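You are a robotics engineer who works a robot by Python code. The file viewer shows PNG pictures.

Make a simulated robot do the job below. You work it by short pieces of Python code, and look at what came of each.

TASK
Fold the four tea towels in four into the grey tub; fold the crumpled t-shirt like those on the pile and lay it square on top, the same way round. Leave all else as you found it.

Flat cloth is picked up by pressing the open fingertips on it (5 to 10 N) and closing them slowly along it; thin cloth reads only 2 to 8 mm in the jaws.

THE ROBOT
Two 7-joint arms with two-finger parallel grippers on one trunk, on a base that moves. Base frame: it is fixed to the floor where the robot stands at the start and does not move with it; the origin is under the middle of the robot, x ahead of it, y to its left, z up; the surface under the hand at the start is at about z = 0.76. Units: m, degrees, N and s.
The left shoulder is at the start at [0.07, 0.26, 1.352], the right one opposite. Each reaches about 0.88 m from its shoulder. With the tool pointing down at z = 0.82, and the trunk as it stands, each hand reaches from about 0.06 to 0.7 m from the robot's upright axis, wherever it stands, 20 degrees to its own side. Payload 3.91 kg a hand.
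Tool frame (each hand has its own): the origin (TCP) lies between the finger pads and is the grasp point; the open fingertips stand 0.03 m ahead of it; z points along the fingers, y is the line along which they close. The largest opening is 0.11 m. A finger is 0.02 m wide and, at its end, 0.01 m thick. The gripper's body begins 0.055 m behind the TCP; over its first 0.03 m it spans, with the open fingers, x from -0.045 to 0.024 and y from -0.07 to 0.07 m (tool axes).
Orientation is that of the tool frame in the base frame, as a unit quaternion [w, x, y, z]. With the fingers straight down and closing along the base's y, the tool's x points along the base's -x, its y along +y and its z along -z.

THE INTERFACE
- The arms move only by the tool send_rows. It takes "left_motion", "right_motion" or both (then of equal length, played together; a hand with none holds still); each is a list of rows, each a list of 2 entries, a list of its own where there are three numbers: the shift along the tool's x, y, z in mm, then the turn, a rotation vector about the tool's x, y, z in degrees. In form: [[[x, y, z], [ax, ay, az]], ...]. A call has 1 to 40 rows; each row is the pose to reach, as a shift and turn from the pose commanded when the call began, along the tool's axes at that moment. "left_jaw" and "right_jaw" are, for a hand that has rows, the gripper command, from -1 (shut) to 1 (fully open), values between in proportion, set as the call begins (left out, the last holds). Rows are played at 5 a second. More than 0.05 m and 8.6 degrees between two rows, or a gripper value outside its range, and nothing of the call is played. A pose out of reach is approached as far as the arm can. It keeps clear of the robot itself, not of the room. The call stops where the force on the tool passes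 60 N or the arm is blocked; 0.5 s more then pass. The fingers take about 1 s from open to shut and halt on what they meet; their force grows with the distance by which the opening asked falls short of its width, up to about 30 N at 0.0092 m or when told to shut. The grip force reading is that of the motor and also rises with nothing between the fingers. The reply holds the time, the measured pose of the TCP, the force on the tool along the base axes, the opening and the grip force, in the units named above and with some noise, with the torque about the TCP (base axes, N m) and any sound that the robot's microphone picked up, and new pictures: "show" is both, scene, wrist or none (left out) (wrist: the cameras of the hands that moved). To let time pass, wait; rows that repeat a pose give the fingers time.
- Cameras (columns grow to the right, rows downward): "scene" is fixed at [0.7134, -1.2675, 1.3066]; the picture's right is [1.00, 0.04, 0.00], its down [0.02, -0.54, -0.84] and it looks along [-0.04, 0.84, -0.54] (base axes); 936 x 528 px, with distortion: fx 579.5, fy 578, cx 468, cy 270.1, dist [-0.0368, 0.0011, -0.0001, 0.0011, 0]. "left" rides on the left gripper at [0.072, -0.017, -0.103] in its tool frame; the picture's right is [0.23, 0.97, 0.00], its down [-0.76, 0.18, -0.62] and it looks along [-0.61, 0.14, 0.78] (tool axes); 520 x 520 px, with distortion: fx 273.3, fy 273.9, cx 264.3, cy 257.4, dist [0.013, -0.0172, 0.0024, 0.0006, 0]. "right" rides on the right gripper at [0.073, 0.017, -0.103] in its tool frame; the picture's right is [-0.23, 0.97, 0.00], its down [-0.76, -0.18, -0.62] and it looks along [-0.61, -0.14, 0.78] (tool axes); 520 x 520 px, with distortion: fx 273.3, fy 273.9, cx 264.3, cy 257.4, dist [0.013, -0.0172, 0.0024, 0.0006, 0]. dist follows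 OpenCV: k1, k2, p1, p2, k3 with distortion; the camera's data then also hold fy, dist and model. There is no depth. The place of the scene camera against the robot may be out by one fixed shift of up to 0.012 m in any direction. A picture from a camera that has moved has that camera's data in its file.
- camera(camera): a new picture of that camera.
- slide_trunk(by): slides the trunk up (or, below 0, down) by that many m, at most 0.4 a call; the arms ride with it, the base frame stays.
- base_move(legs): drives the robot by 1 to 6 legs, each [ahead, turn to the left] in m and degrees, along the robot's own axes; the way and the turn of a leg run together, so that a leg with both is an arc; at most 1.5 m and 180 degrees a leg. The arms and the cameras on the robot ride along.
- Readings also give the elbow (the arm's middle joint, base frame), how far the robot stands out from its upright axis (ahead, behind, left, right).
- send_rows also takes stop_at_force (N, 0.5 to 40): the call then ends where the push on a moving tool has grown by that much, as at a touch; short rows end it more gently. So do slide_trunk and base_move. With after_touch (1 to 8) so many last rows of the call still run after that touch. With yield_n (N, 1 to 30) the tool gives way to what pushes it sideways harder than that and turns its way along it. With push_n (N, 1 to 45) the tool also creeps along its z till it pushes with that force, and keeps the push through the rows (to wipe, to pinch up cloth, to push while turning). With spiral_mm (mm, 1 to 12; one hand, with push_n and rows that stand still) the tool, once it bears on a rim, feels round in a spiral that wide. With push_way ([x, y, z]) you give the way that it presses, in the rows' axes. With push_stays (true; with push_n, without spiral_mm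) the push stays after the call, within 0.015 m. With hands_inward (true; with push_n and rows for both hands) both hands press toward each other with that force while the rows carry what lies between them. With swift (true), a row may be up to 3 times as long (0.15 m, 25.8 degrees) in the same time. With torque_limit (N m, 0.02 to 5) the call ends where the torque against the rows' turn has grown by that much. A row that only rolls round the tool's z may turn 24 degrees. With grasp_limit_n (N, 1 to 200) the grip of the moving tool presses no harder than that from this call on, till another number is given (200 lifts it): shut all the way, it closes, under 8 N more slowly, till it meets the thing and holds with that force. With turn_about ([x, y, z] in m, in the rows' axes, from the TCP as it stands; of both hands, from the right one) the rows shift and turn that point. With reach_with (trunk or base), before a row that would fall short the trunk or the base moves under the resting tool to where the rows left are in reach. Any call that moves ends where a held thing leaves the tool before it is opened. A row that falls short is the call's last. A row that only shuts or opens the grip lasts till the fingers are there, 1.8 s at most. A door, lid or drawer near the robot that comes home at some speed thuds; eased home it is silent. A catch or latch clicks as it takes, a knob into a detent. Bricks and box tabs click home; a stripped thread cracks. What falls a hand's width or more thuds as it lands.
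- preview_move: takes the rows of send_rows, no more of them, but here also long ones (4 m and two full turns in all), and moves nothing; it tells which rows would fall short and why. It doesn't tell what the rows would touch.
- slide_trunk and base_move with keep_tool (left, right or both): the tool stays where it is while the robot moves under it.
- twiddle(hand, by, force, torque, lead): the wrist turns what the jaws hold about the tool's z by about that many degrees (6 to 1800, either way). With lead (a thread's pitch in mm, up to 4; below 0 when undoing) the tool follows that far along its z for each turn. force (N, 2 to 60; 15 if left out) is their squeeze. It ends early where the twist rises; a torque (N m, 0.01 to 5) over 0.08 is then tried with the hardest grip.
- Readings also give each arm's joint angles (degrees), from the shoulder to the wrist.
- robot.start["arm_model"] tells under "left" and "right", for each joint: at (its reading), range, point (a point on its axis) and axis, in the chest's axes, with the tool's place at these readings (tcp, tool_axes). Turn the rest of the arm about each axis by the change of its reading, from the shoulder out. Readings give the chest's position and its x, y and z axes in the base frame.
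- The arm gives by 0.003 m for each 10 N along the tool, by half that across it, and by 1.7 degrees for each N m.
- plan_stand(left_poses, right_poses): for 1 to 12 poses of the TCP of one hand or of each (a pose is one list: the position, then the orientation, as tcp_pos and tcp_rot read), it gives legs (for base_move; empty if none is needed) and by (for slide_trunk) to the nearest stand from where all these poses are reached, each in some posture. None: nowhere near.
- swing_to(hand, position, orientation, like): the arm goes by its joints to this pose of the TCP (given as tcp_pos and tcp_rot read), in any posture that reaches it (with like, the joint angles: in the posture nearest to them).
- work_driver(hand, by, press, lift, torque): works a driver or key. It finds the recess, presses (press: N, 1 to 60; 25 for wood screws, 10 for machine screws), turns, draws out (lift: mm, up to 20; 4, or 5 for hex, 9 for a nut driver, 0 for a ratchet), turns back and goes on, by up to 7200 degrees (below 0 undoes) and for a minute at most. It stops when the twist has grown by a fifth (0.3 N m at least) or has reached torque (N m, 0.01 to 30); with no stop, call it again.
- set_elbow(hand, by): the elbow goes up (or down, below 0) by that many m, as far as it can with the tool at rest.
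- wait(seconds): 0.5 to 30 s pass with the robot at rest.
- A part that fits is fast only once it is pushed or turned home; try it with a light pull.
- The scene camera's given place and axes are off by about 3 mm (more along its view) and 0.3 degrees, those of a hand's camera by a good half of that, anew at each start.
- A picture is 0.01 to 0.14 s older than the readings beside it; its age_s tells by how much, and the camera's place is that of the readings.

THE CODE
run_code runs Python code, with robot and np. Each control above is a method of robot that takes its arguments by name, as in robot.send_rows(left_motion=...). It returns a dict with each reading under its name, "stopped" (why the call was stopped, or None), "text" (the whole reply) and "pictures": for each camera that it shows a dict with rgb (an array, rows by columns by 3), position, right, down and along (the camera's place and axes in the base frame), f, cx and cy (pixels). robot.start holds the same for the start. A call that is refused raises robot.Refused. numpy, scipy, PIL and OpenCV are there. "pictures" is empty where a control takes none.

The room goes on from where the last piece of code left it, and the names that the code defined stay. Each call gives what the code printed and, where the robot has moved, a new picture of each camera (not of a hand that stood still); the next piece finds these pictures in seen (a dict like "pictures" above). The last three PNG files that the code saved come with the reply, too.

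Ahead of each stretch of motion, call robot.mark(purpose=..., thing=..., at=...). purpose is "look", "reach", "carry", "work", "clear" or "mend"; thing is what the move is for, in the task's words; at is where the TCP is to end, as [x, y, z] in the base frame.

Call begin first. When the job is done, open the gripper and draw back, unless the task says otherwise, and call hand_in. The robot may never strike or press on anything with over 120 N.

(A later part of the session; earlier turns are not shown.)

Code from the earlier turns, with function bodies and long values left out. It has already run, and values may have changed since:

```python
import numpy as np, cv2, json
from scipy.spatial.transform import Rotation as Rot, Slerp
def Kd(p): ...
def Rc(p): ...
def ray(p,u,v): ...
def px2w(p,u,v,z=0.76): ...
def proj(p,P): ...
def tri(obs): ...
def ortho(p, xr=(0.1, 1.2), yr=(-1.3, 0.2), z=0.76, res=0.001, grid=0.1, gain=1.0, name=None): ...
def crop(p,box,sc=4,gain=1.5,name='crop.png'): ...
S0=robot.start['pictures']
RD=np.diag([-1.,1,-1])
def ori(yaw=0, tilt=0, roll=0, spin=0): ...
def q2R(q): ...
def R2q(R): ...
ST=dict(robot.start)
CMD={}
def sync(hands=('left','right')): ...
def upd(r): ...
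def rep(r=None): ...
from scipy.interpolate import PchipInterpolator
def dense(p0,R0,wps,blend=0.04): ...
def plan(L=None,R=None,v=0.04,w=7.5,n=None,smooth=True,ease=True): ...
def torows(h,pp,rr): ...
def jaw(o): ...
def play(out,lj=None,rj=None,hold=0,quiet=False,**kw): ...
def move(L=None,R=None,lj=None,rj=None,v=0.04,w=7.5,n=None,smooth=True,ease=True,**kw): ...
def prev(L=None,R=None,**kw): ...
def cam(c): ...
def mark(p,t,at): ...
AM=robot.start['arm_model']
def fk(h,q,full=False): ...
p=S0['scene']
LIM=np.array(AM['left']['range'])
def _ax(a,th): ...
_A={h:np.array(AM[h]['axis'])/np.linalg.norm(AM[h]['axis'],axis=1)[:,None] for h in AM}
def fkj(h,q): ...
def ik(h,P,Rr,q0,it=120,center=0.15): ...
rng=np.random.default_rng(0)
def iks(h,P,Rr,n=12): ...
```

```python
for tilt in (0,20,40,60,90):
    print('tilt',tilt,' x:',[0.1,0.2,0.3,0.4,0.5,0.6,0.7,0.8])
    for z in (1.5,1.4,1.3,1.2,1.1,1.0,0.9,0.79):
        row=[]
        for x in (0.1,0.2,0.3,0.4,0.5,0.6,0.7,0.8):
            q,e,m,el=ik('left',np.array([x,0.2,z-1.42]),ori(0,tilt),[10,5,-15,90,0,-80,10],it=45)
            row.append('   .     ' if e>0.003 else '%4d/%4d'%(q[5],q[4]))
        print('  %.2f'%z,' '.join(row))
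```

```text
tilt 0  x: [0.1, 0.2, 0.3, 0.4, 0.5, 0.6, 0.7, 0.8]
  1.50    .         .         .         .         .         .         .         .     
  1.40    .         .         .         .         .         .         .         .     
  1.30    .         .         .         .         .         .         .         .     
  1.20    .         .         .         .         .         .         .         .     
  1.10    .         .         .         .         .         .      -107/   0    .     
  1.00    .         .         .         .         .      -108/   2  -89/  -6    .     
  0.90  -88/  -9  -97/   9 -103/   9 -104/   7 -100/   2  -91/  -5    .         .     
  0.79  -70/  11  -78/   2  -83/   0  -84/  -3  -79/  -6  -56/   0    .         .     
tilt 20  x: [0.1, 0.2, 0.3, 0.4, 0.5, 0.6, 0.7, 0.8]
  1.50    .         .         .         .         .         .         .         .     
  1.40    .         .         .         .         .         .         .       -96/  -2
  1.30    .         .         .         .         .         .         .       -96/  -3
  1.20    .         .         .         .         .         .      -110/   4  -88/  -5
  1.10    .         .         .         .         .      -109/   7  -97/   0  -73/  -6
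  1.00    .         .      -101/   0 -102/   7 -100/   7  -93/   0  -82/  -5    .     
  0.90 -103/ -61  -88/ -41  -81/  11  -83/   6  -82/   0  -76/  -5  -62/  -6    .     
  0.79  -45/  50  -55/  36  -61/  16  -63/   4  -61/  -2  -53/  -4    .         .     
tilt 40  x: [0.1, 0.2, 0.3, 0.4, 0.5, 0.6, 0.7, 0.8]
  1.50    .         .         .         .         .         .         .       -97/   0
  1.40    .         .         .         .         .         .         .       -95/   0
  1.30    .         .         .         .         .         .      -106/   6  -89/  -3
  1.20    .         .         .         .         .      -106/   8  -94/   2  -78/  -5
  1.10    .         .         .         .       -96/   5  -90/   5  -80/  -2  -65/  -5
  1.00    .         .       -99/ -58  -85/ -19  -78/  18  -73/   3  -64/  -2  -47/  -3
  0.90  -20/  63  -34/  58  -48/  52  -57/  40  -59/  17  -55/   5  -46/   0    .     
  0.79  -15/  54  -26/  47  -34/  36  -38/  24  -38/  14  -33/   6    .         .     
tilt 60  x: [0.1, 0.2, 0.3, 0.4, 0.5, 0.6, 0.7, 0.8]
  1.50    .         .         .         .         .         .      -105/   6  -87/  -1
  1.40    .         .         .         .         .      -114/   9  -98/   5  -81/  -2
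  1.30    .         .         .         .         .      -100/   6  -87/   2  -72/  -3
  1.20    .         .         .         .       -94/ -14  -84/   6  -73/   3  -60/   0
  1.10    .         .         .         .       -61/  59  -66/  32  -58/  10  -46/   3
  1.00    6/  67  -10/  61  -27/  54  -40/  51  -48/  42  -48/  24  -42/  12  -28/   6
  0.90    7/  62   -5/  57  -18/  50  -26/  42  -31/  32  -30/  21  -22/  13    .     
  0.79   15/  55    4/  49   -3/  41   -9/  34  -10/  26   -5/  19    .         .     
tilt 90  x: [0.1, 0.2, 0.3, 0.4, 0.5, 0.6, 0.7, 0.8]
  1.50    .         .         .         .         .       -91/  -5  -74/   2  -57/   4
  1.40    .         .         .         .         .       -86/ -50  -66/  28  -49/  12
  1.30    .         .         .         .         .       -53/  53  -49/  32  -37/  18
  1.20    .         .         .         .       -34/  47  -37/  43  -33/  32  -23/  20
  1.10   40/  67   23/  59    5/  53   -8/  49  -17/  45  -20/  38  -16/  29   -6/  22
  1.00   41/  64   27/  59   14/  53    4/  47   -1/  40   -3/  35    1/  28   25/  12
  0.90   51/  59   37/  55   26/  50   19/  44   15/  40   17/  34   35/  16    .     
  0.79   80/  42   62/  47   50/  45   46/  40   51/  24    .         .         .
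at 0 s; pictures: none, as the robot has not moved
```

```python
mark('reach','red tea towel',[0.33,-0.33,0.79])
r=upd(robot.slide_trunk(by=0.07)); sync(); rep()
prev(L=[([0.58,0.15,1.12],ori(0,35))])
```

```text
t 1.5 stopped None base [0.0001, 0.0012, -0.1] chest z 1.4217
  left [0.5231 0.117  0.9647] z [ 0.  0. -1.] F [0.1, 0.1, 0.1] open 0.11 g 0.1 q [21.3, -6.6, -16.2, 86.8, -0.2, -109.0, 17.6] el [0.234, 0.208, 1.083]
  right [ 0.5234 -0.3     1.086 ] z [ 0.  0. -1.] F [0.2, -0.3, 0.0] open 0.11 g 0.1 q [93.4, 38.6, -110.9, 98.4, -70.9, -0.1, 149.4] el [0.384, -0.473, 1.429]
preview 7 rows: every row is in reach
at 1 s; pictures: scene, right, left
```

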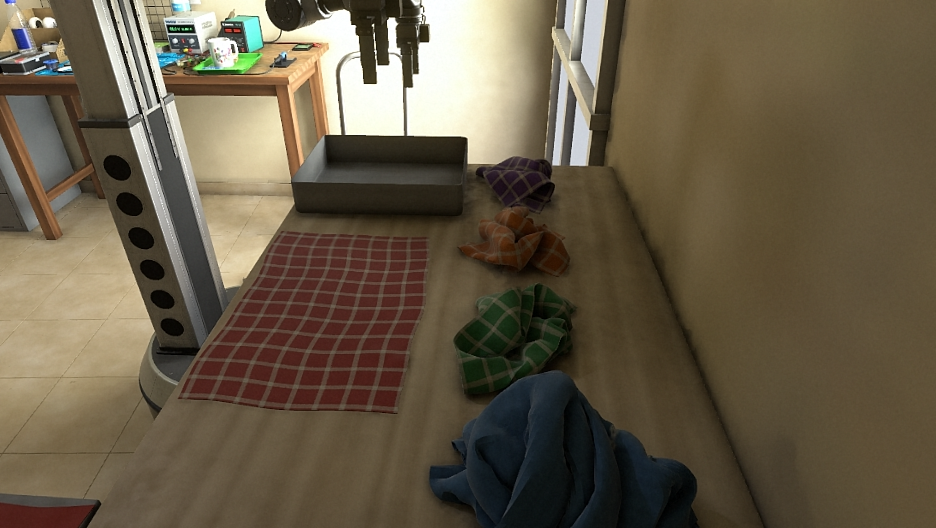

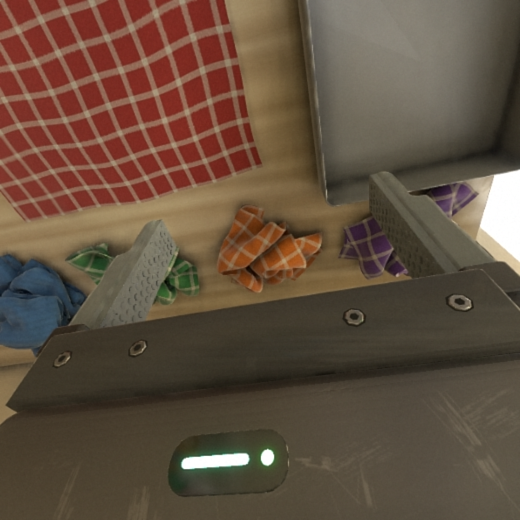

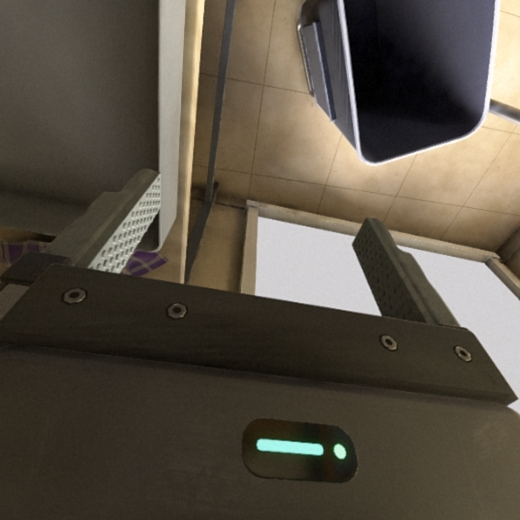

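```python
P1={k:seen[k] for k in seen}
move(L=[([0.58,0.15,1.12],ori(0,35))])
r=upd(robot.base_move(legs=[[0,-77]])); sync(); rep(); print(r['text'])
```

```text
t 3.3 stopped None base [0.0001, 0.0012, -0.1] chest z 1.4216
  left [0.5795 0.1504 1.1202] z [ 0.57 -0.   -0.82] F [0.4, -0.2, 0.8] open 0.11 g 0.0 q [24.6, 3.9, -22.6, 112.0, -1.9, -101.0, 24.9] el [0.254, 0.274, 1.09]
  right [ 0.5232 -0.3     1.0866] z [ 0.  0. -1.] F [0.1, 0.0, -0.2] open 0.11 g 0.0 q [93.4, 38.6, -110.9, 98.4, -70.9, -0.1, 149.4] el [0.384, -0.474, 1.429]
  >> ["left joints allow a turn about the tool's z of: [40.0, -170.0]"]
t 9.1 stopped stopped in leg 1: the robot was blocked (the scanner: something stands in the base's way); the commanded pose is now the measured one base [0.0006, -0.0008, -20.9] chest z 1.4216
  left [ 0.5951 -0.0659  1.1204] z [ 0.53 -0.21 -0.82] F [0.6, -0.4, 0.8] open 0.11 g 0.2 q [24.7, 3.8, -22.6, 112.0, -1.9, -101.0, 24.9] el [0.335, 0.165, 1.09]
  right [ 0.3824 -0.4664  1.0866] z [ 0.  0. -1.] F [0.1, 0.2, 0.1] open 0.11 g 0.0 q [93.4, 38.6, -110.9, 98.4, -70.9, 0.0, 149.4] el [0.19, -0.579, 1.429]
t: 9.1
left_tcp_pos: [0.5951, -0.0659, 1.1204]
left_tcp_rot: [0.295, 0.173, 0.938, -0.056]
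left_contact_force: [0.6, -0.4, 0.8]
left_wrist_torque: [0.07, 0.13, 0.01]
left_opening: 0.11
left_grasp_force: 0.2
left_joint angles: [24.7, 3.8, -22.6, 112.0, -1.9, -101.0, 24.9]
left_elbow: [0.335, 0.165, 1.09]
right_tcp_pos: [0.3824, -0.4664, 1.0866]
right_tcp_rot: [0.001, 0.181, 0.983, 0.001]
right_contact_force: [0.1, 0.2, 0.1]
right_wrist_torque: [-0.03, 0.01, -0.01]
right_opening: 0.11
right_grasp_force: 0.0
right_joint angles: [93.4, 38.6, -110.9, 98.4, -70.9, 0.0, 149.4]
right_elbow: [0.19, -0.579, 1.429]
trunk travel left (down, up): [-0.932, 0.008]
robot x, y, heading: [0.0006, -0.0008, -20.9]
stands out: [0.6, 0.28, 0.34, 0.55]
chest position: [0.0002, -0.0002, 1.4216]
chest axes: [[0.9345, -0.356, -0.0002], [0.356, 0.9345, 0.0001], [0.0001, -0.0001, 1.0]]
stops so far: 1
stopped in leg 1: the robot was blocked (the scanner: something stands in the base's way); the commanded pose is now the measured one
at 9 s; pictures: scene, right, left
```

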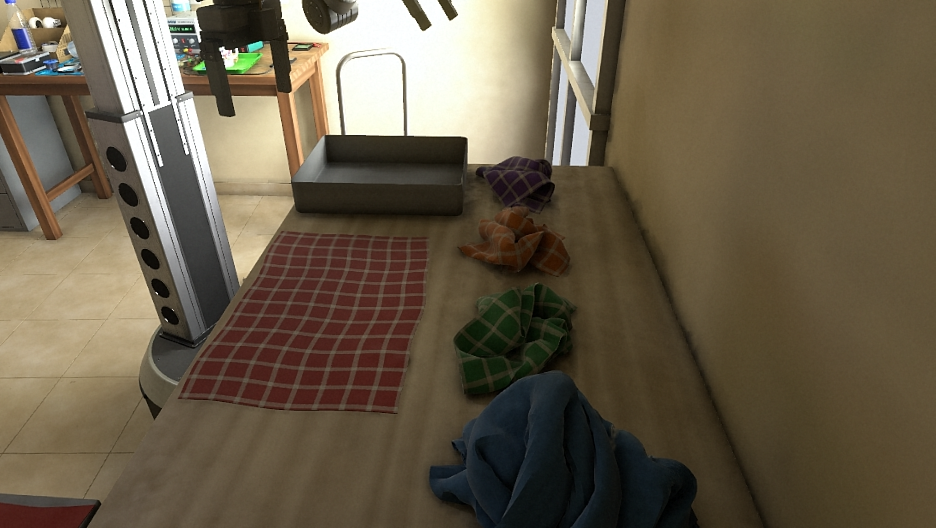

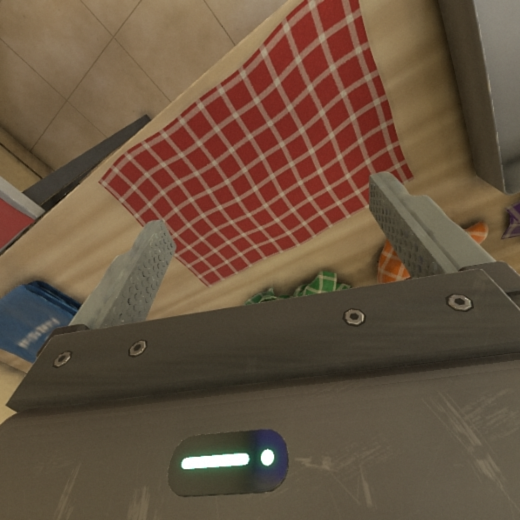

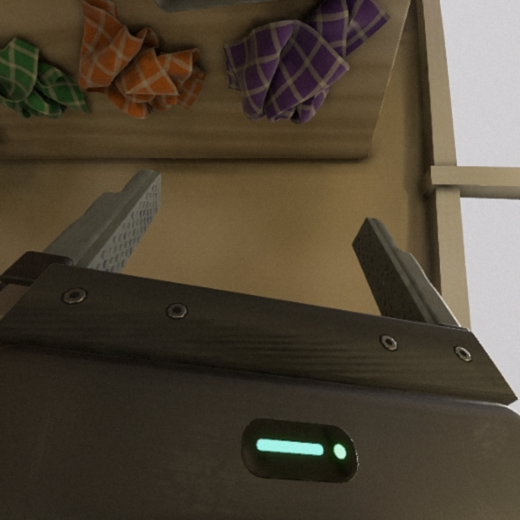

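```python
P2={k:seen[k] for k in seen}
ortho(P2['right'],xr=(-0.2,1.0),yr=(-1.4,0.0),gain=1.3,name='o1.png')
crop(P2['right'],(0,60,200,400),4,1.4,'c1.png')
p=P2['right']
for uv in [(148,115),(25,190),(0,160),(30,178),(153,121)]:
    print(uv,[px2w(p,*uv,z).round(3) for z in (0,0.3,0.6,0.72)])
print(tri([(P2['scene'],98,500),(P2['right'],44,211)]))
p=P1['left']
print('leg far',px2w(p,207,192,0.0))
for uv in [(231,0),(208,192)]:
    print(uv,[px2w(p,*uv,z).round(3) for z in (0,0.1,0.2,0.3)])
print(tri([(P1['left'],210,185),(S0['left'],207,192)]))
```

```text
(148, 115) [array([ 0.26 , -0.932,  0.   ]), array([ 0.276, -0.805,  0.3  ]), array([ 0.291, -0.677,  0.6  ]), array([ 0.297, -0.626,  0.72 ])]
(25, 190) [array([ 0.151, -1.65 ,  0.   ]), array([ 0.194, -1.341,  0.3  ]), array([ 0.237, -1.033,  0.6  ]), array([ 0.254, -0.909,  0.72 ])]
(0, 160) [array([ 0.013, -1.602,  0.   ]), array([ 0.091, -1.305,  0.3  ]), array([ 0.169, -1.009,  0.6  ]), array([ 0.2 , -0.89,  0.72])]
(30, 178) [array([ 0.134, -1.573,  0.   ]), array([ 0.181, -1.284,  0.3  ]), array([ 0.228, -0.994,  0.6  ]), array([ 0.247, -0.879,  0.72 ])]
(153, 121) [array([ 0.286, -0.933,  0.   ]), array([ 0.295, -0.805,  0.3  ]), array([ 0.304, -0.677,  0.6  ]), array([ 0.307, -0.626,  0.72 ])]
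(array([ 0.29352253, -0.89666323,  0.74936581]), [0.0071, 0.0071])
leg far [ 0.99092496 -0.02147132  0.        ]
(231, 0) [array([ 0.381, -0.015,  0.   ]), array([ 0.388, -0.004,  0.1  ]), array([0.394, 0.006, 0.2  ]), array([0.401, 0.017, 0.3  ])]
(208, 192) [array([ 0.99 , -0.017,  0.   ]), array([ 0.939, -0.006,  0.1  ]), array([0.889, 0.004, 0.2  ]), array([0.838, 0.015, 0.3  ])]
(array([ 0.975612  , -0.01726836, -0.03942274]), [0.0006, 0.0006])
at 9 s; pictures: o1.png, c1.png
```

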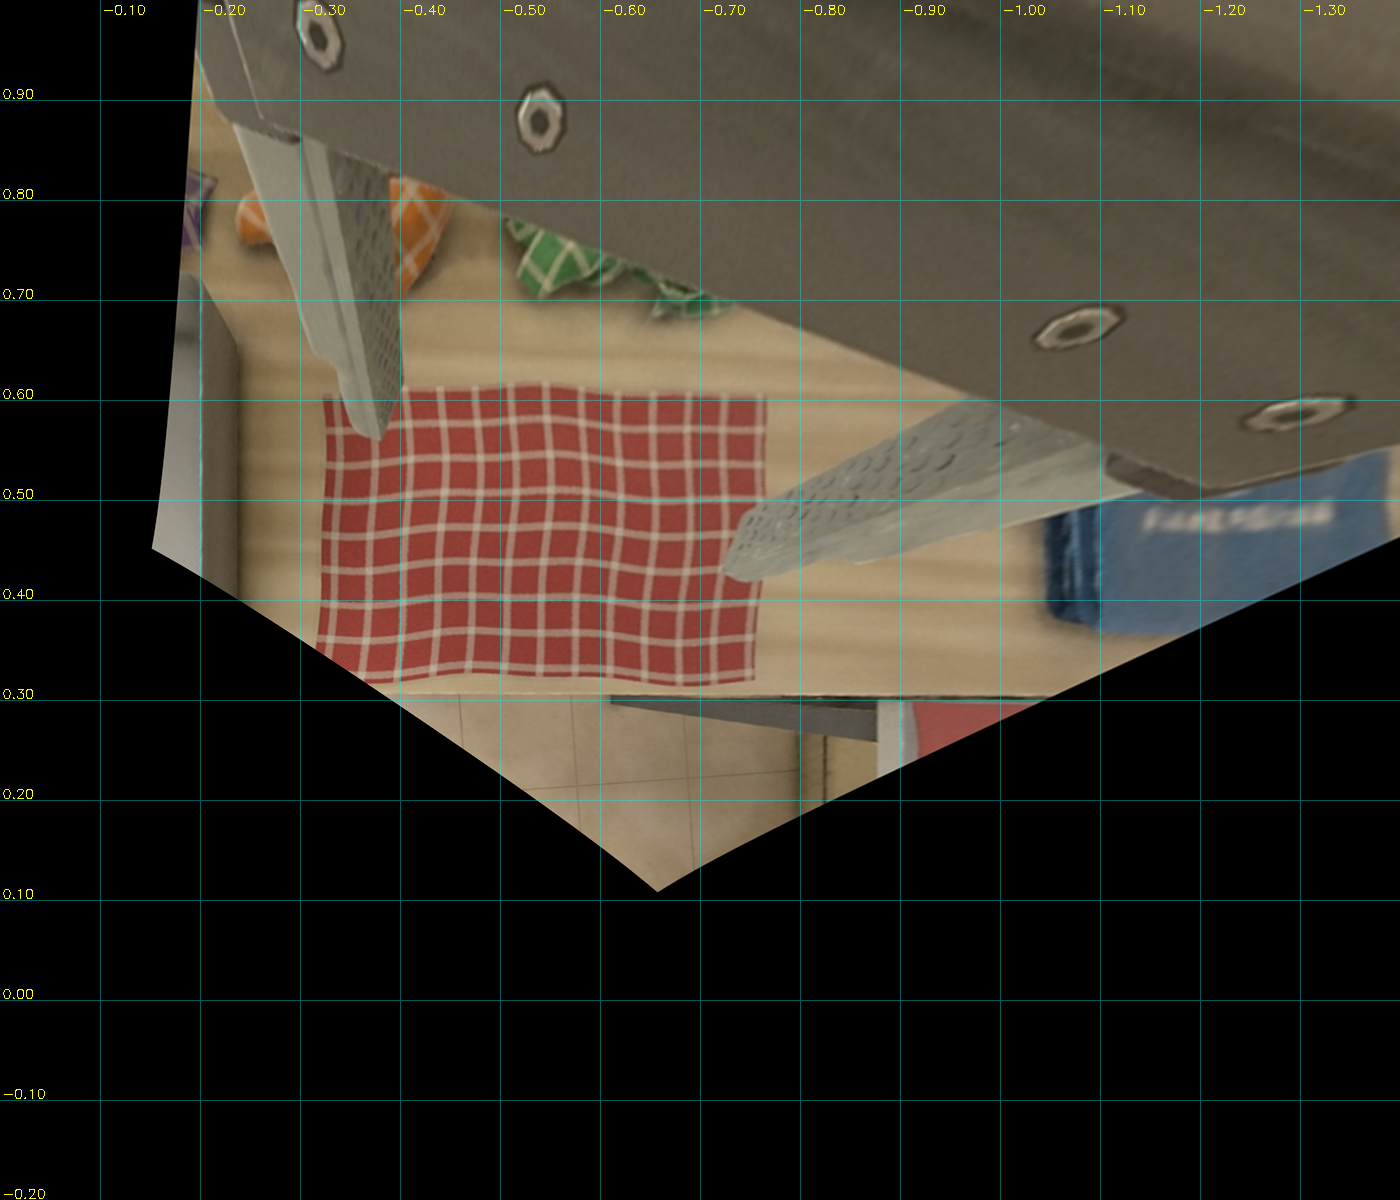

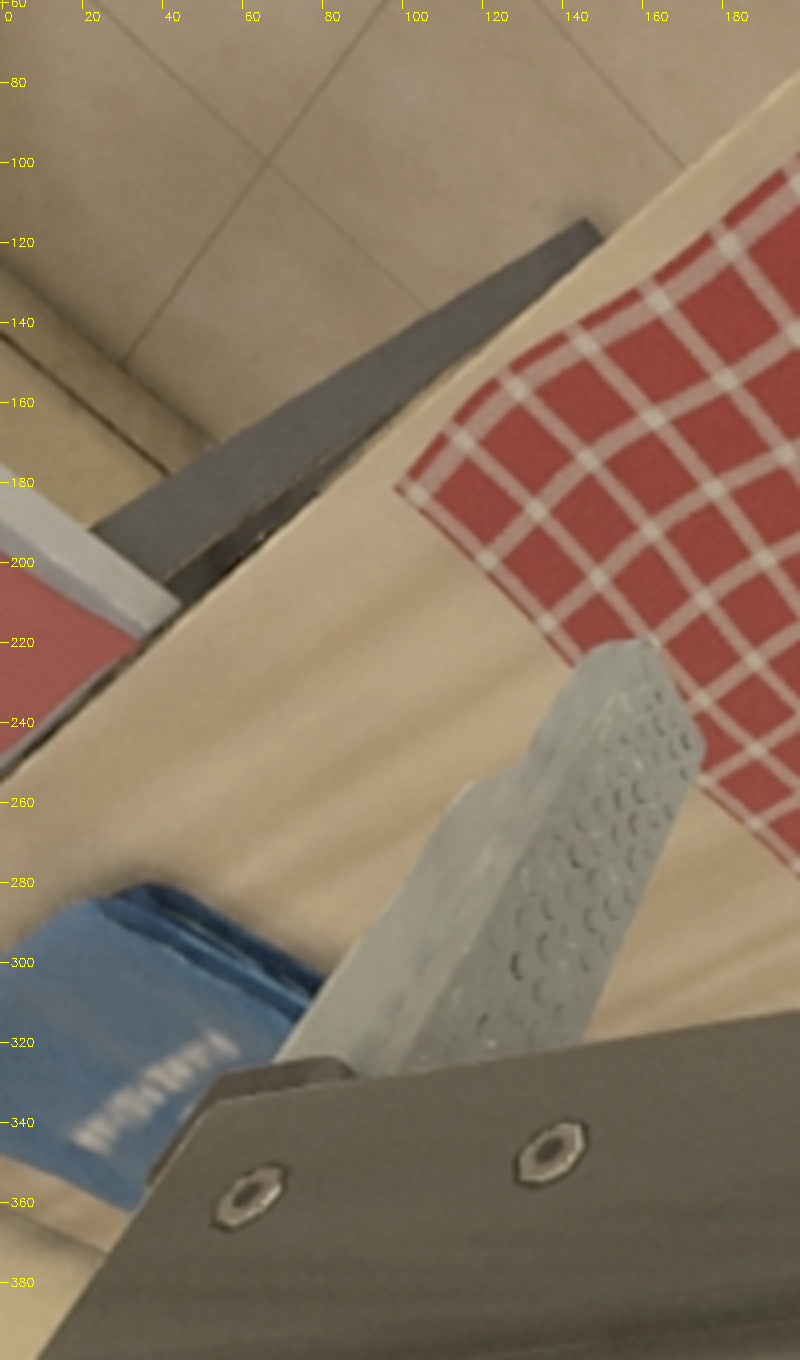

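```python
mark('reach','red tea towel',[0.33,-0.33,0.79])
r=upd(robot.base_move(legs=[[-0.10,0],[0,-46.5]])); sync(); rep()
```

```text
t 15.4 stopped stopped in leg 2: the robot was blocked (the scanner: something stands in the base's way); the commanded pose is now the measured one base [-0.095, 0.0376, -38.6] chest z 1.4216
  left [ 0.4536 -0.2085  1.1204] z [ 0.45 -0.36 -0.82] F [0.3, -0.6, 0.9] open 0.11 g 0.1 q [24.7, 3.8, -22.6, 112.0, -1.9, -101.0, 24.9] el [0.276, 0.091, 1.09]
  right [ 0.1291 -0.5252  1.0866] z [ 0.  0. -1.] F [-0.1, 0.2, 0.1] open 0.11 g 0.0 q [93.4, 38.6, -110.8, 98.4, -70.9, 0.0, 149.4] el [-0.088, -0.574, 1.429]
at 15 s; pictures: scene, right, left
```

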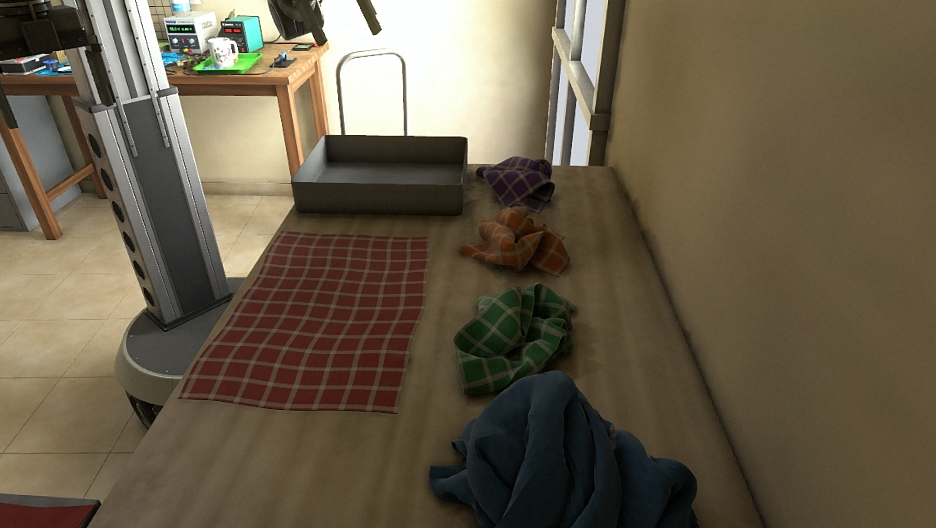

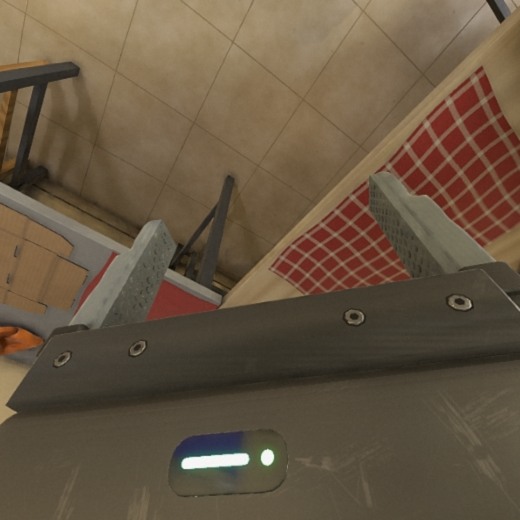

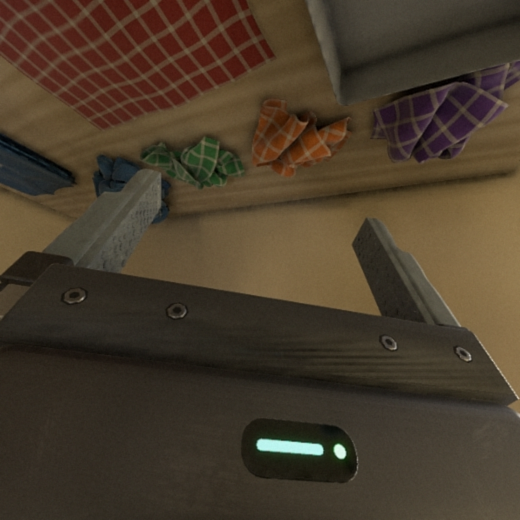

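```python
P3={k:seen[k] for k in seen}
print(ST['text'])
crop(P3['scene'],(90,230,290,450),5,1.5,'c1.png')
ortho(P3['right'],xr=(-0.8,0.8),yr=(-1.5,0.3),z=0.0,res=0.0015,gain=1.4,name='o1.png')
ortho(P3['scene'],xr=(-0.8,0.6),yr=(-0.8,0.8),z=0.25,res=0.0015,gain=1.4,name='o2.png')
p=P3['right']
for uv in [(487,2),(500,22),(515,15),(229,176),(77,68)]:
    print(uv,[px2w(p,*uv,z).round(3) for z in (0,0.15,0.3,0.6)])
```

```text
t: 15.4
left_tcp_pos: [0.4536, -0.2085, 1.1204]
left_tcp_rot: [0.283, 0.315, 0.9, -0.1]
left_contact_force: [0.3, -0.6, 0.9]
left_wrist_torque: [0.11, 0.09, 0.03]
left_opening: 0.11
left_grasp_force: 0.1
left_joint angles: [24.7, 3.8, -22.6, 112.0, -1.9, -101.0, 24.9]
left_elbow: [0.276, 0.091, 1.09]
right_tcp_pos: [0.1291, -0.5252, 1.0866]
right_tcp_rot: [0.001, 0.331, 0.944, 0.001]
right_contact_force: [-0.1, 0.2, 0.1]
right_wrist_torque: [-0.03, -0.02, -0.02]
right_opening: 0.11
right_grasp_force: 0.0
right_joint angles: [93.4, 38.6, -110.8, 98.4, -70.9, 0.0, 149.4]
right_elbow: [-0.088, -0.574, 1.429]
trunk travel left (down, up): [-0.932, 0.008]
robot x, y, heading: [-0.095, 0.0376, -38.6]
stands out: [0.6, 0.28, 0.34, 0.55]
chest position: [-0.093, 0.0353, 1.4216]
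chest axes: [[0.7818, -0.6235, -0.0002], [0.6235, 0.7818, 0.0001], [0.0001, -0.0002, 1.0]]
stops so far: 2
stopped in leg 2: the robot was blocked (the scanner: something stands in the base's way); the commanded pose is now the measured one
(487, 2) [array([0.585, 0.068, 0.   ]), array([0.521, 0.001, 0.15 ]), array([ 0.458, -0.067,  0.3  ]), array([ 0.332, -0.202,  0.6  ])]
(500, 22) [array([0.669, 0.071, 0.   ]), array([0.595, 0.003, 0.15 ]), array([ 0.521, -0.065,  0.3  ]), array([ 0.374, -0.201,  0.6  ])]
(515, 15) [array([0.69 , 0.115, 0.   ]), array([0.613, 0.042, 0.15 ]), array([ 0.537, -0.032,  0.3  ]), array([ 0.384, -0.179,  0.6  ])]
(229, 176) [array([ 0.26 , -0.942,  0.   ]), array([ 0.238, -0.882,  0.15 ]), array([ 0.216, -0.823,  0.3  ]), array([ 0.171, -0.703,  0.6  ])]
(77, 68) [array([-0.395, -0.943, -0.   ]), array([-0.335, -0.883,  0.15 ]), array([-0.275, -0.823,  0.3  ]), array([-0.154, -0.703,  0.6  ])]
at 15 s; pictures: c1.png, o1.png, o2.png
```

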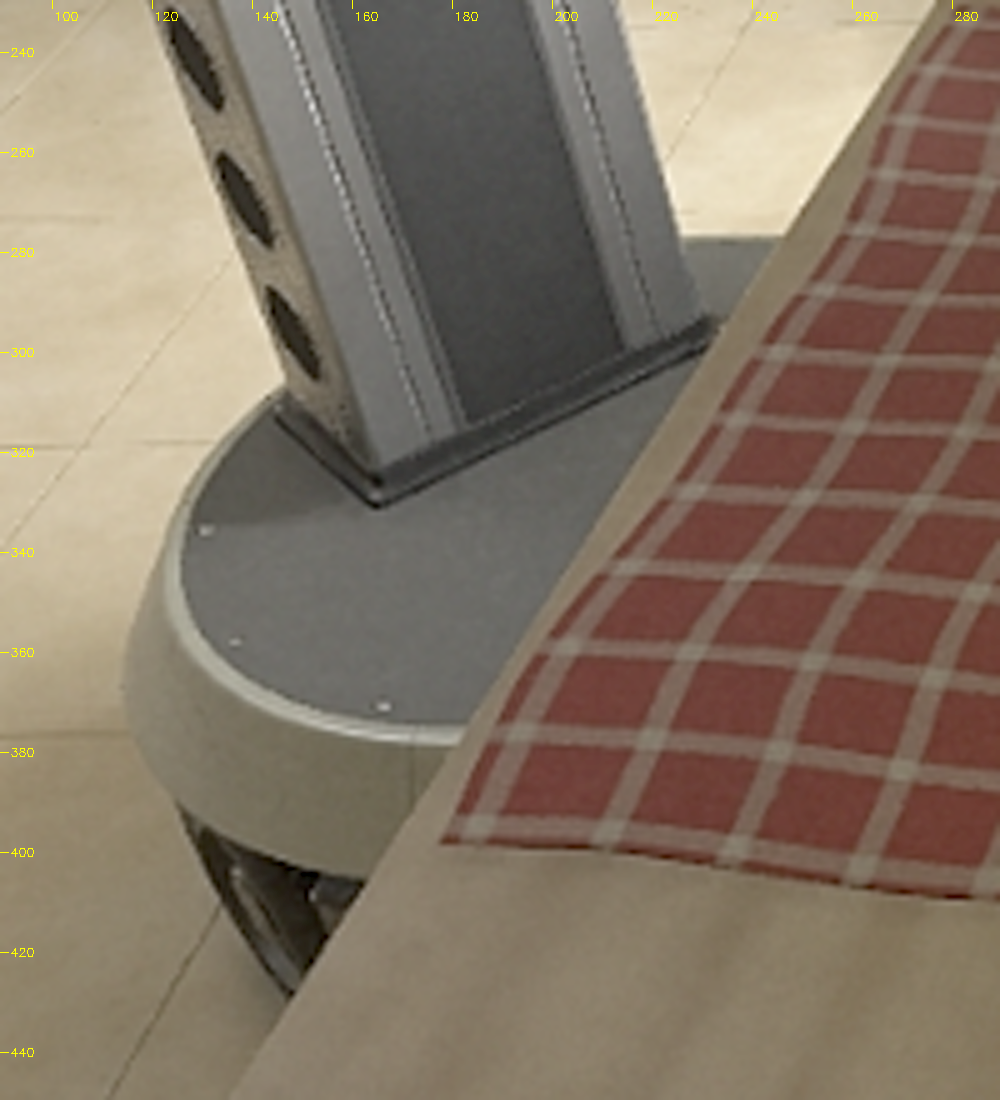

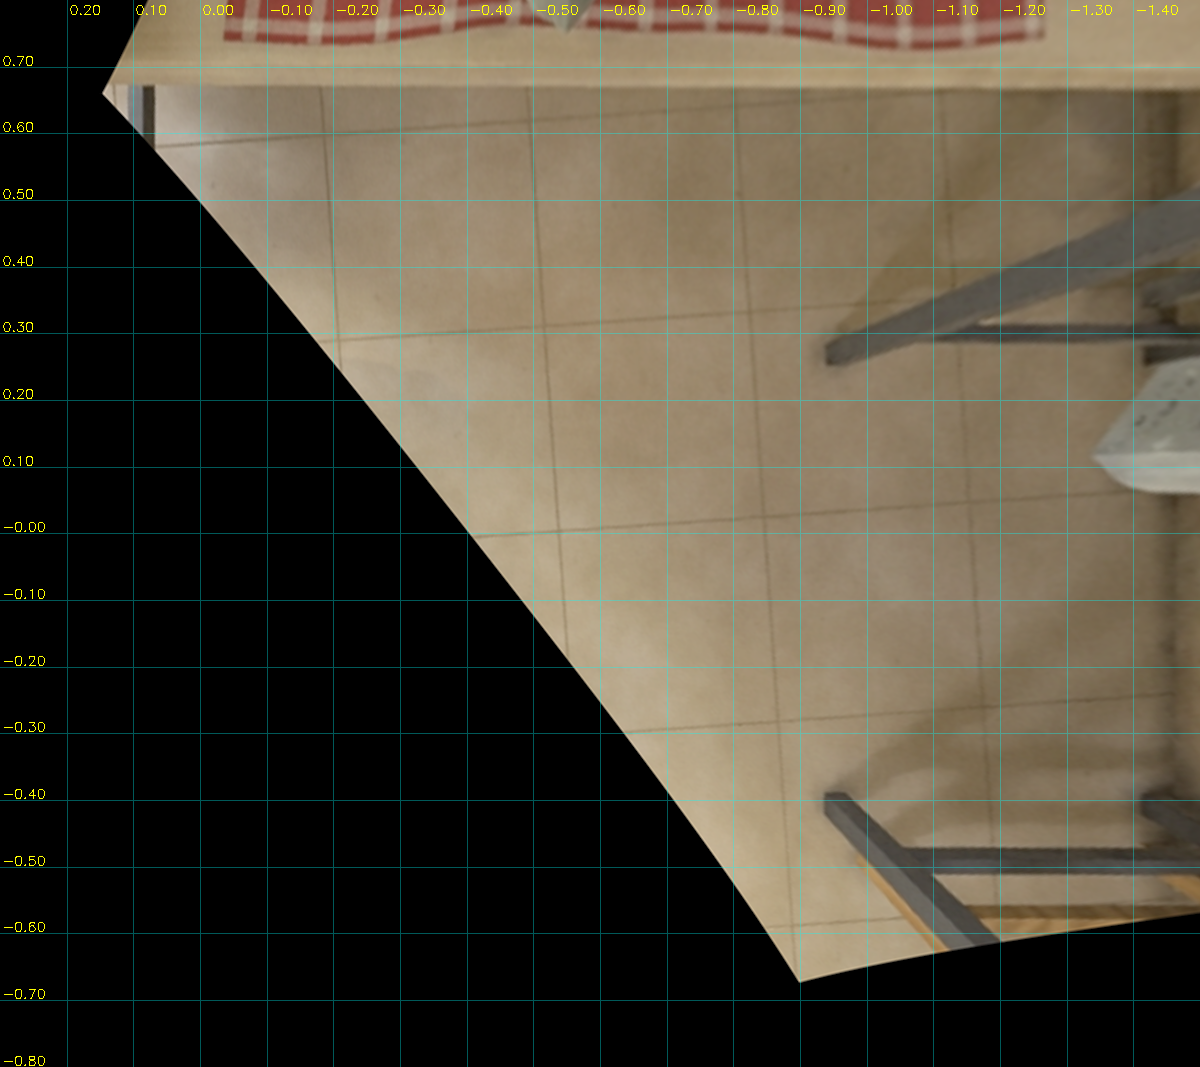

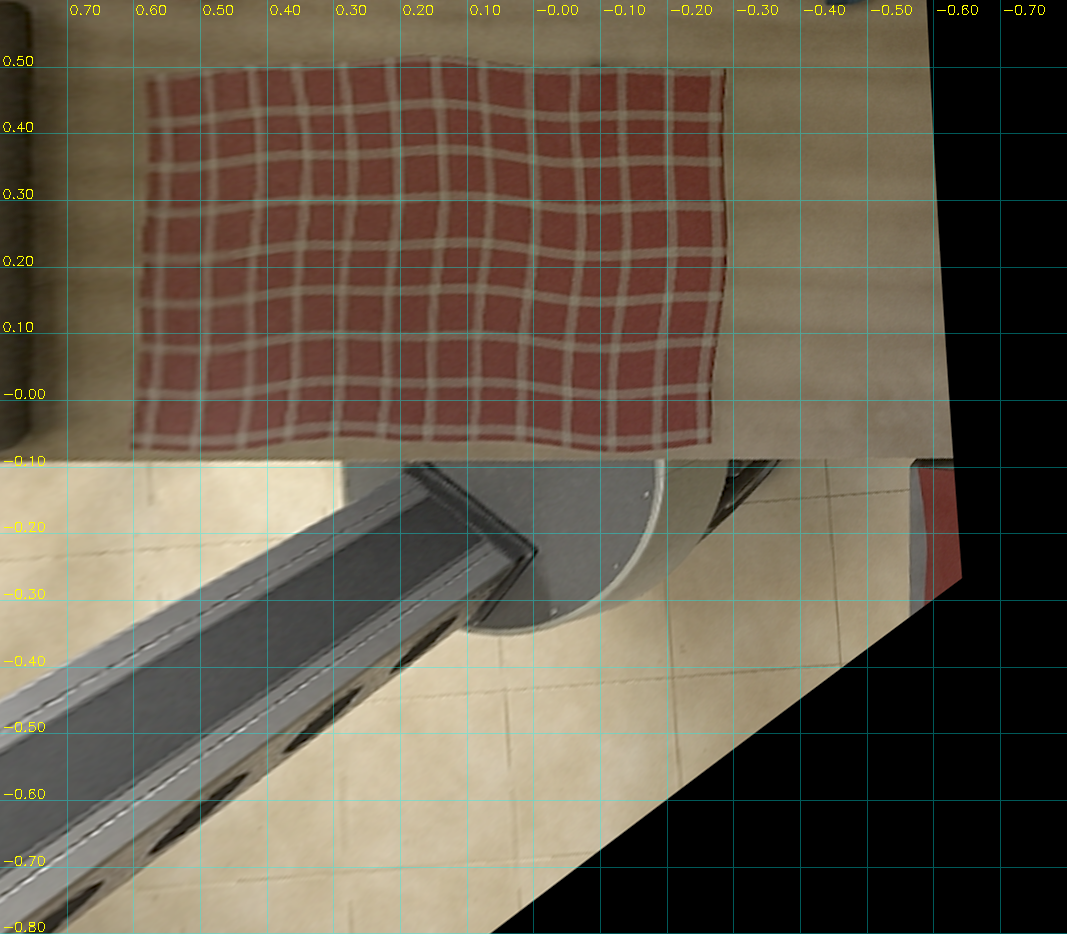

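```python
r=upd(robot.base_move(legs=[[-0.16,-36]])); sync(); rep()
```

```text
t 17.6 stopped None base [-0.182, 0.1653, -74.1] chest z 1.4216
  left [ 0.1229 -0.3534  1.1197] z [ 0.15 -0.55 -0.82] F [-0.1, -0.8, 0.8] open 0.11 g 0.0 q [24.7, 3.8, -22.7, 112.0, -1.9, -101.0, 24.9] el [0.153, -0.005, 1.09]
  right [-0.3249 -0.4212  1.0858] z [ 0.  0. -1.] F [0.2, -0.1, 0.0] open 0.11 g 0.1 q [93.4, 38.6, -110.8, 98.4, -71.0, -0.1, 149.4] el [-0.531, -0.333, 1.429]
at 18 s; pictures: scene, right, left
```

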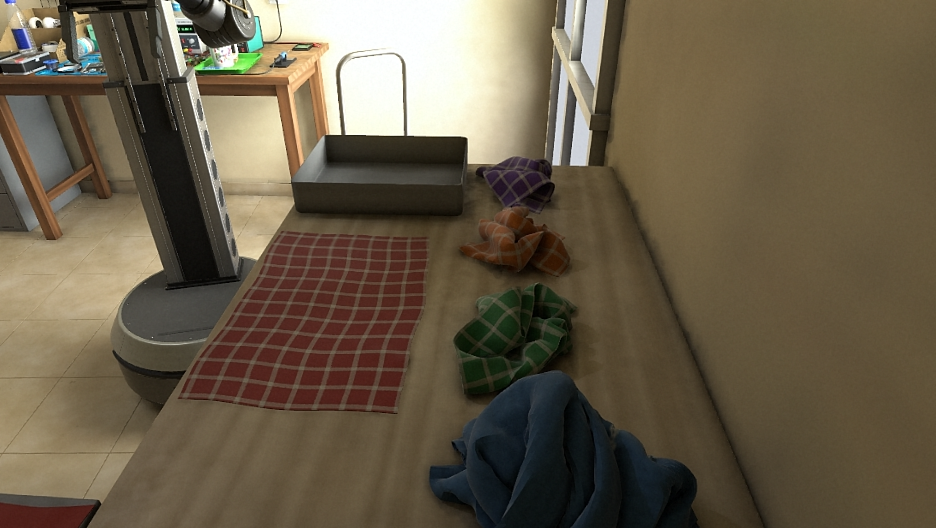

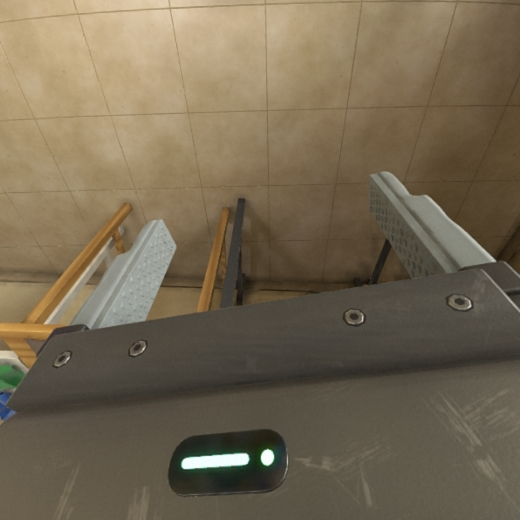

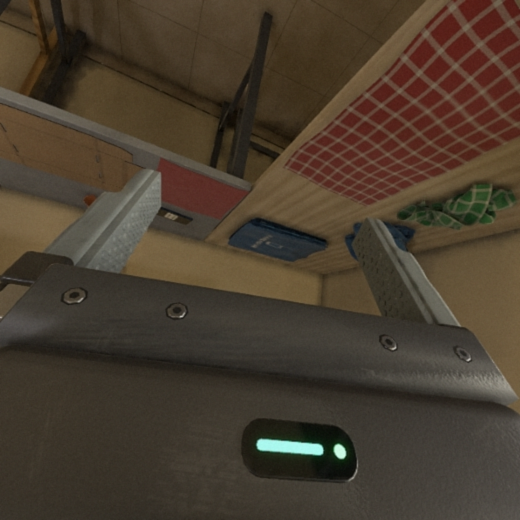

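```python
P4={k:seen[k] for k in seen}
r=upd(robot.base_move(legs=[[0.57,0],[0.06,24]])); sync(); rep()
```

```text
t 20.1 stopped stopped in leg 1: the robot was blocked (the scanner: something stands in the base's way); the commanded pose is now the measured one base [-0.1788, 0.1597, -74.2] chest z 1.4216
  left [ 0.123  -0.3571  1.1206] z [ 0.15 -0.55 -0.82] F [-0.1, -0.7, 1.0] open 0.11 g 0.0 q [24.7, 3.8, -22.7, 112.0, -1.9, -101.0, 25.0] el [0.154, -0.01, 1.09]
  right [-0.325  -0.4247  1.0864] z [ 0. -0. -1.] F [0.2, 0.0, 0.3] open 0.11 g 0.1 q [93.4, 38.6, -110.8, 98.4, -71.0, -0.1, 149.4] el [-0.53, -0.338, 1.429]
at 20 s; pictures: scene, right, left
```

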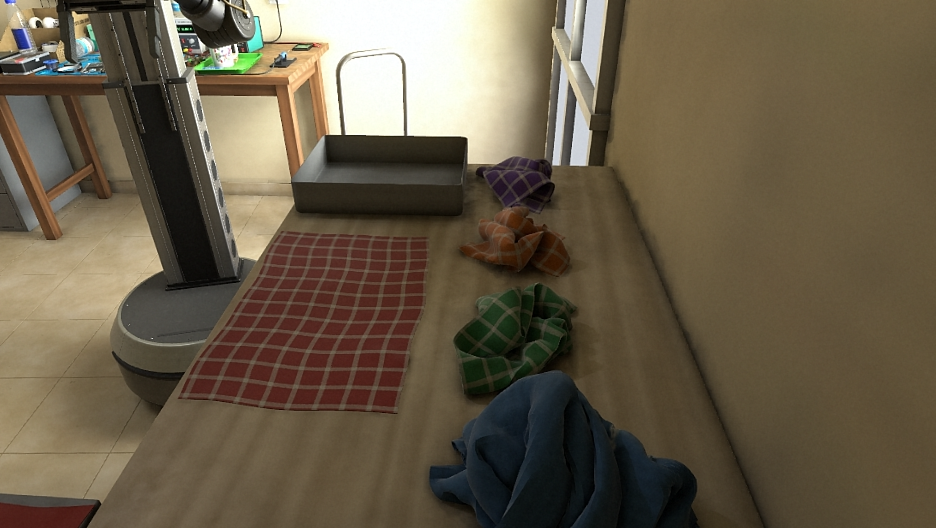

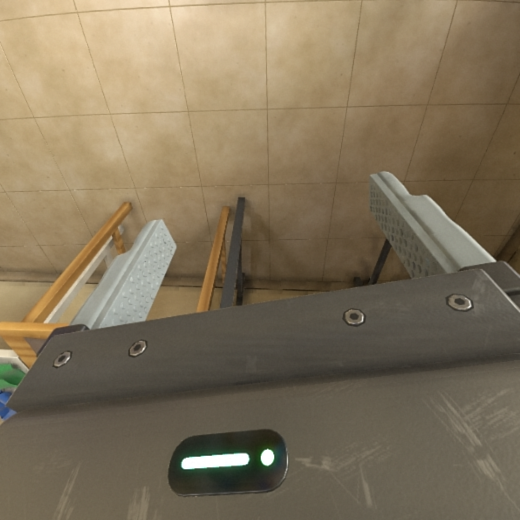

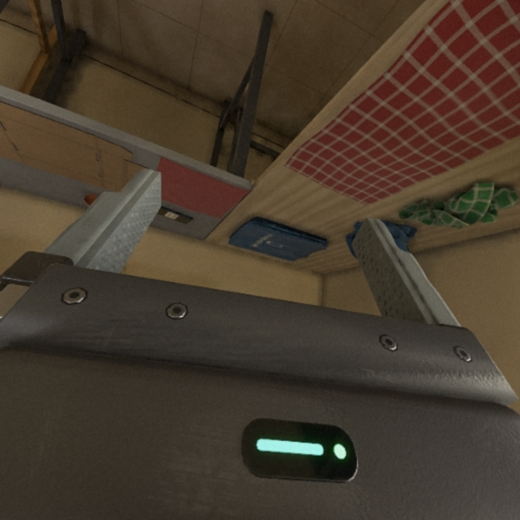

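```python
print(ST['text'])
mark('look','floor in front of the base',ST['right_tcp_pos'])
rows=[[[0,0,0],[0,0,-a]] for a in (12,34,57,80,103,123,135)]
r=upd(robot.send_rows(right_motion=rows)); sync(); rep()
```

```text
t: 20.1
left_tcp_pos: [0.123, -0.3571, 1.1206]
left_tcp_rot: [0.239, 0.576, 0.761, -0.182]
left_contact_force: [-0.1, -0.7, 1.0]
left_wrist_torque: [0.14, 0.01, 0.03]
left_opening: 0.11
left_grasp_force: 0.0
left_joint angles: [24.7, 3.8, -22.7, 112.0, -1.9, -101.0, 25.0]
left_elbow: [0.154, -0.01, 1.09]
right_tcp_pos: [-0.325, -0.4247, 1.0864]
right_tcp_rot: [0.001, 0.604, 0.797, 0.0]
right_contact_force: [0.2, 0.0, 0.3]
right_wrist_torque: [0.0, 0.02, -0.02]
right_opening: 0.11
right_grasp_force: 0.1
right_joint angles: [93.4, 38.6, -110.8, 98.4, -71.0, -0.1, 149.4]
right_elbow: [-0.53, -0.338, 1.429]
trunk travel left (down, up): [-0.932, 0.008]
robot x, y, heading: [-0.1788, 0.1597, -74.2]
stands out: [0.6, 0.28, 0.34, 0.55]
chest position: [-0.1784, 0.1598, 1.4216]
chest axes: [[0.2711, -0.9625, -0.0003], [0.9625, 0.2711, 0.0001], [0.0, -0.0003, 1.0]]
stops so far: 3
stopped in leg 1: the robot was blocked (the scanner: something stands in the base's way); the commanded pose is now the measured one
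t 22.0 stopped None base [-0.1788, 0.1597, -74.2] chest z 1.4202
  left [ 0.123  -0.3568  1.1205] z [ 0.15 -0.55 -0.82] F [-0.3, -0.7, 0.8] open 0.11 g 0.0 q [24.8, 3.8, -22.6, 112.1, -1.9, -101.3, 24.9] el [0.153, -0.011, 1.089]
  right [-0.3248 -0.4246  1.0862] z [ 0. -0. -1.] F [0.2, 0.1, 0.0] open 0.11 g 0.1 q [102.0, 35.0, -126.6, 100.1, -59.1, 4.6, 18.2] el [-0.512, -0.34, 1.47]
at 22 s; pictures: scene, right
```

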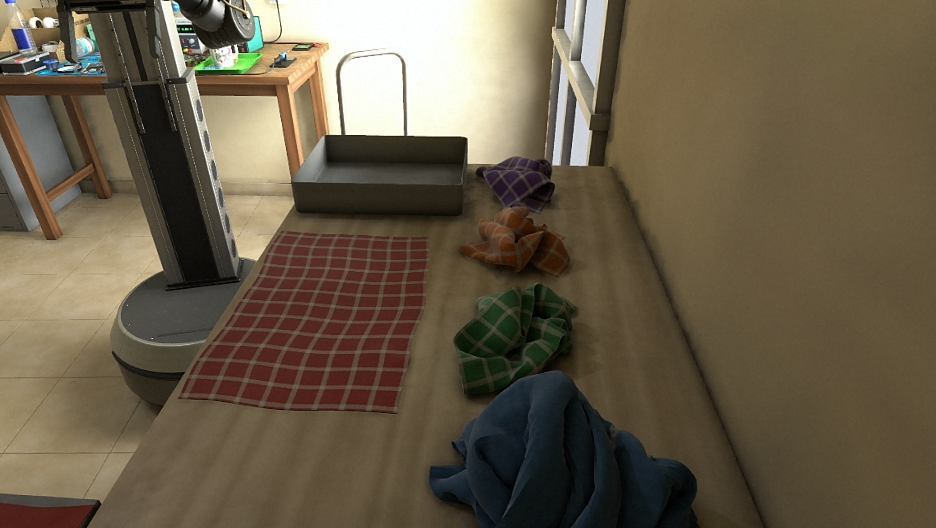

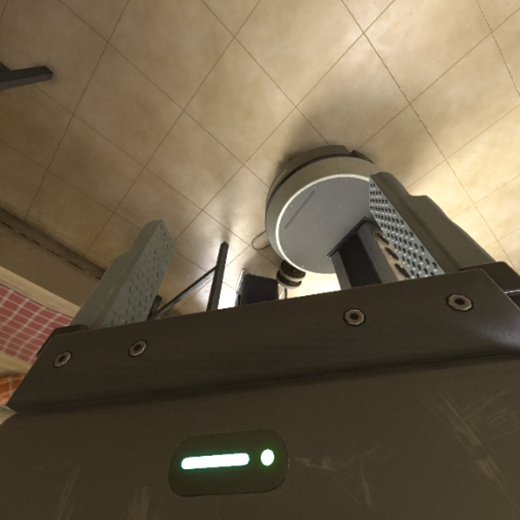

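```python
P5={k:seen[k] for k in seen}
crop(P5['right'],(190,120,400,320),6,1.5,'c1.png')
ortho(P5['right'],xr=(-0.6,0.8),yr=(-0.6,0.9),z=0.0,res=0.0015,gain=1.4,name='o1.png')
```

```text
at 22 s; pictures: c1.png, o1.png
```

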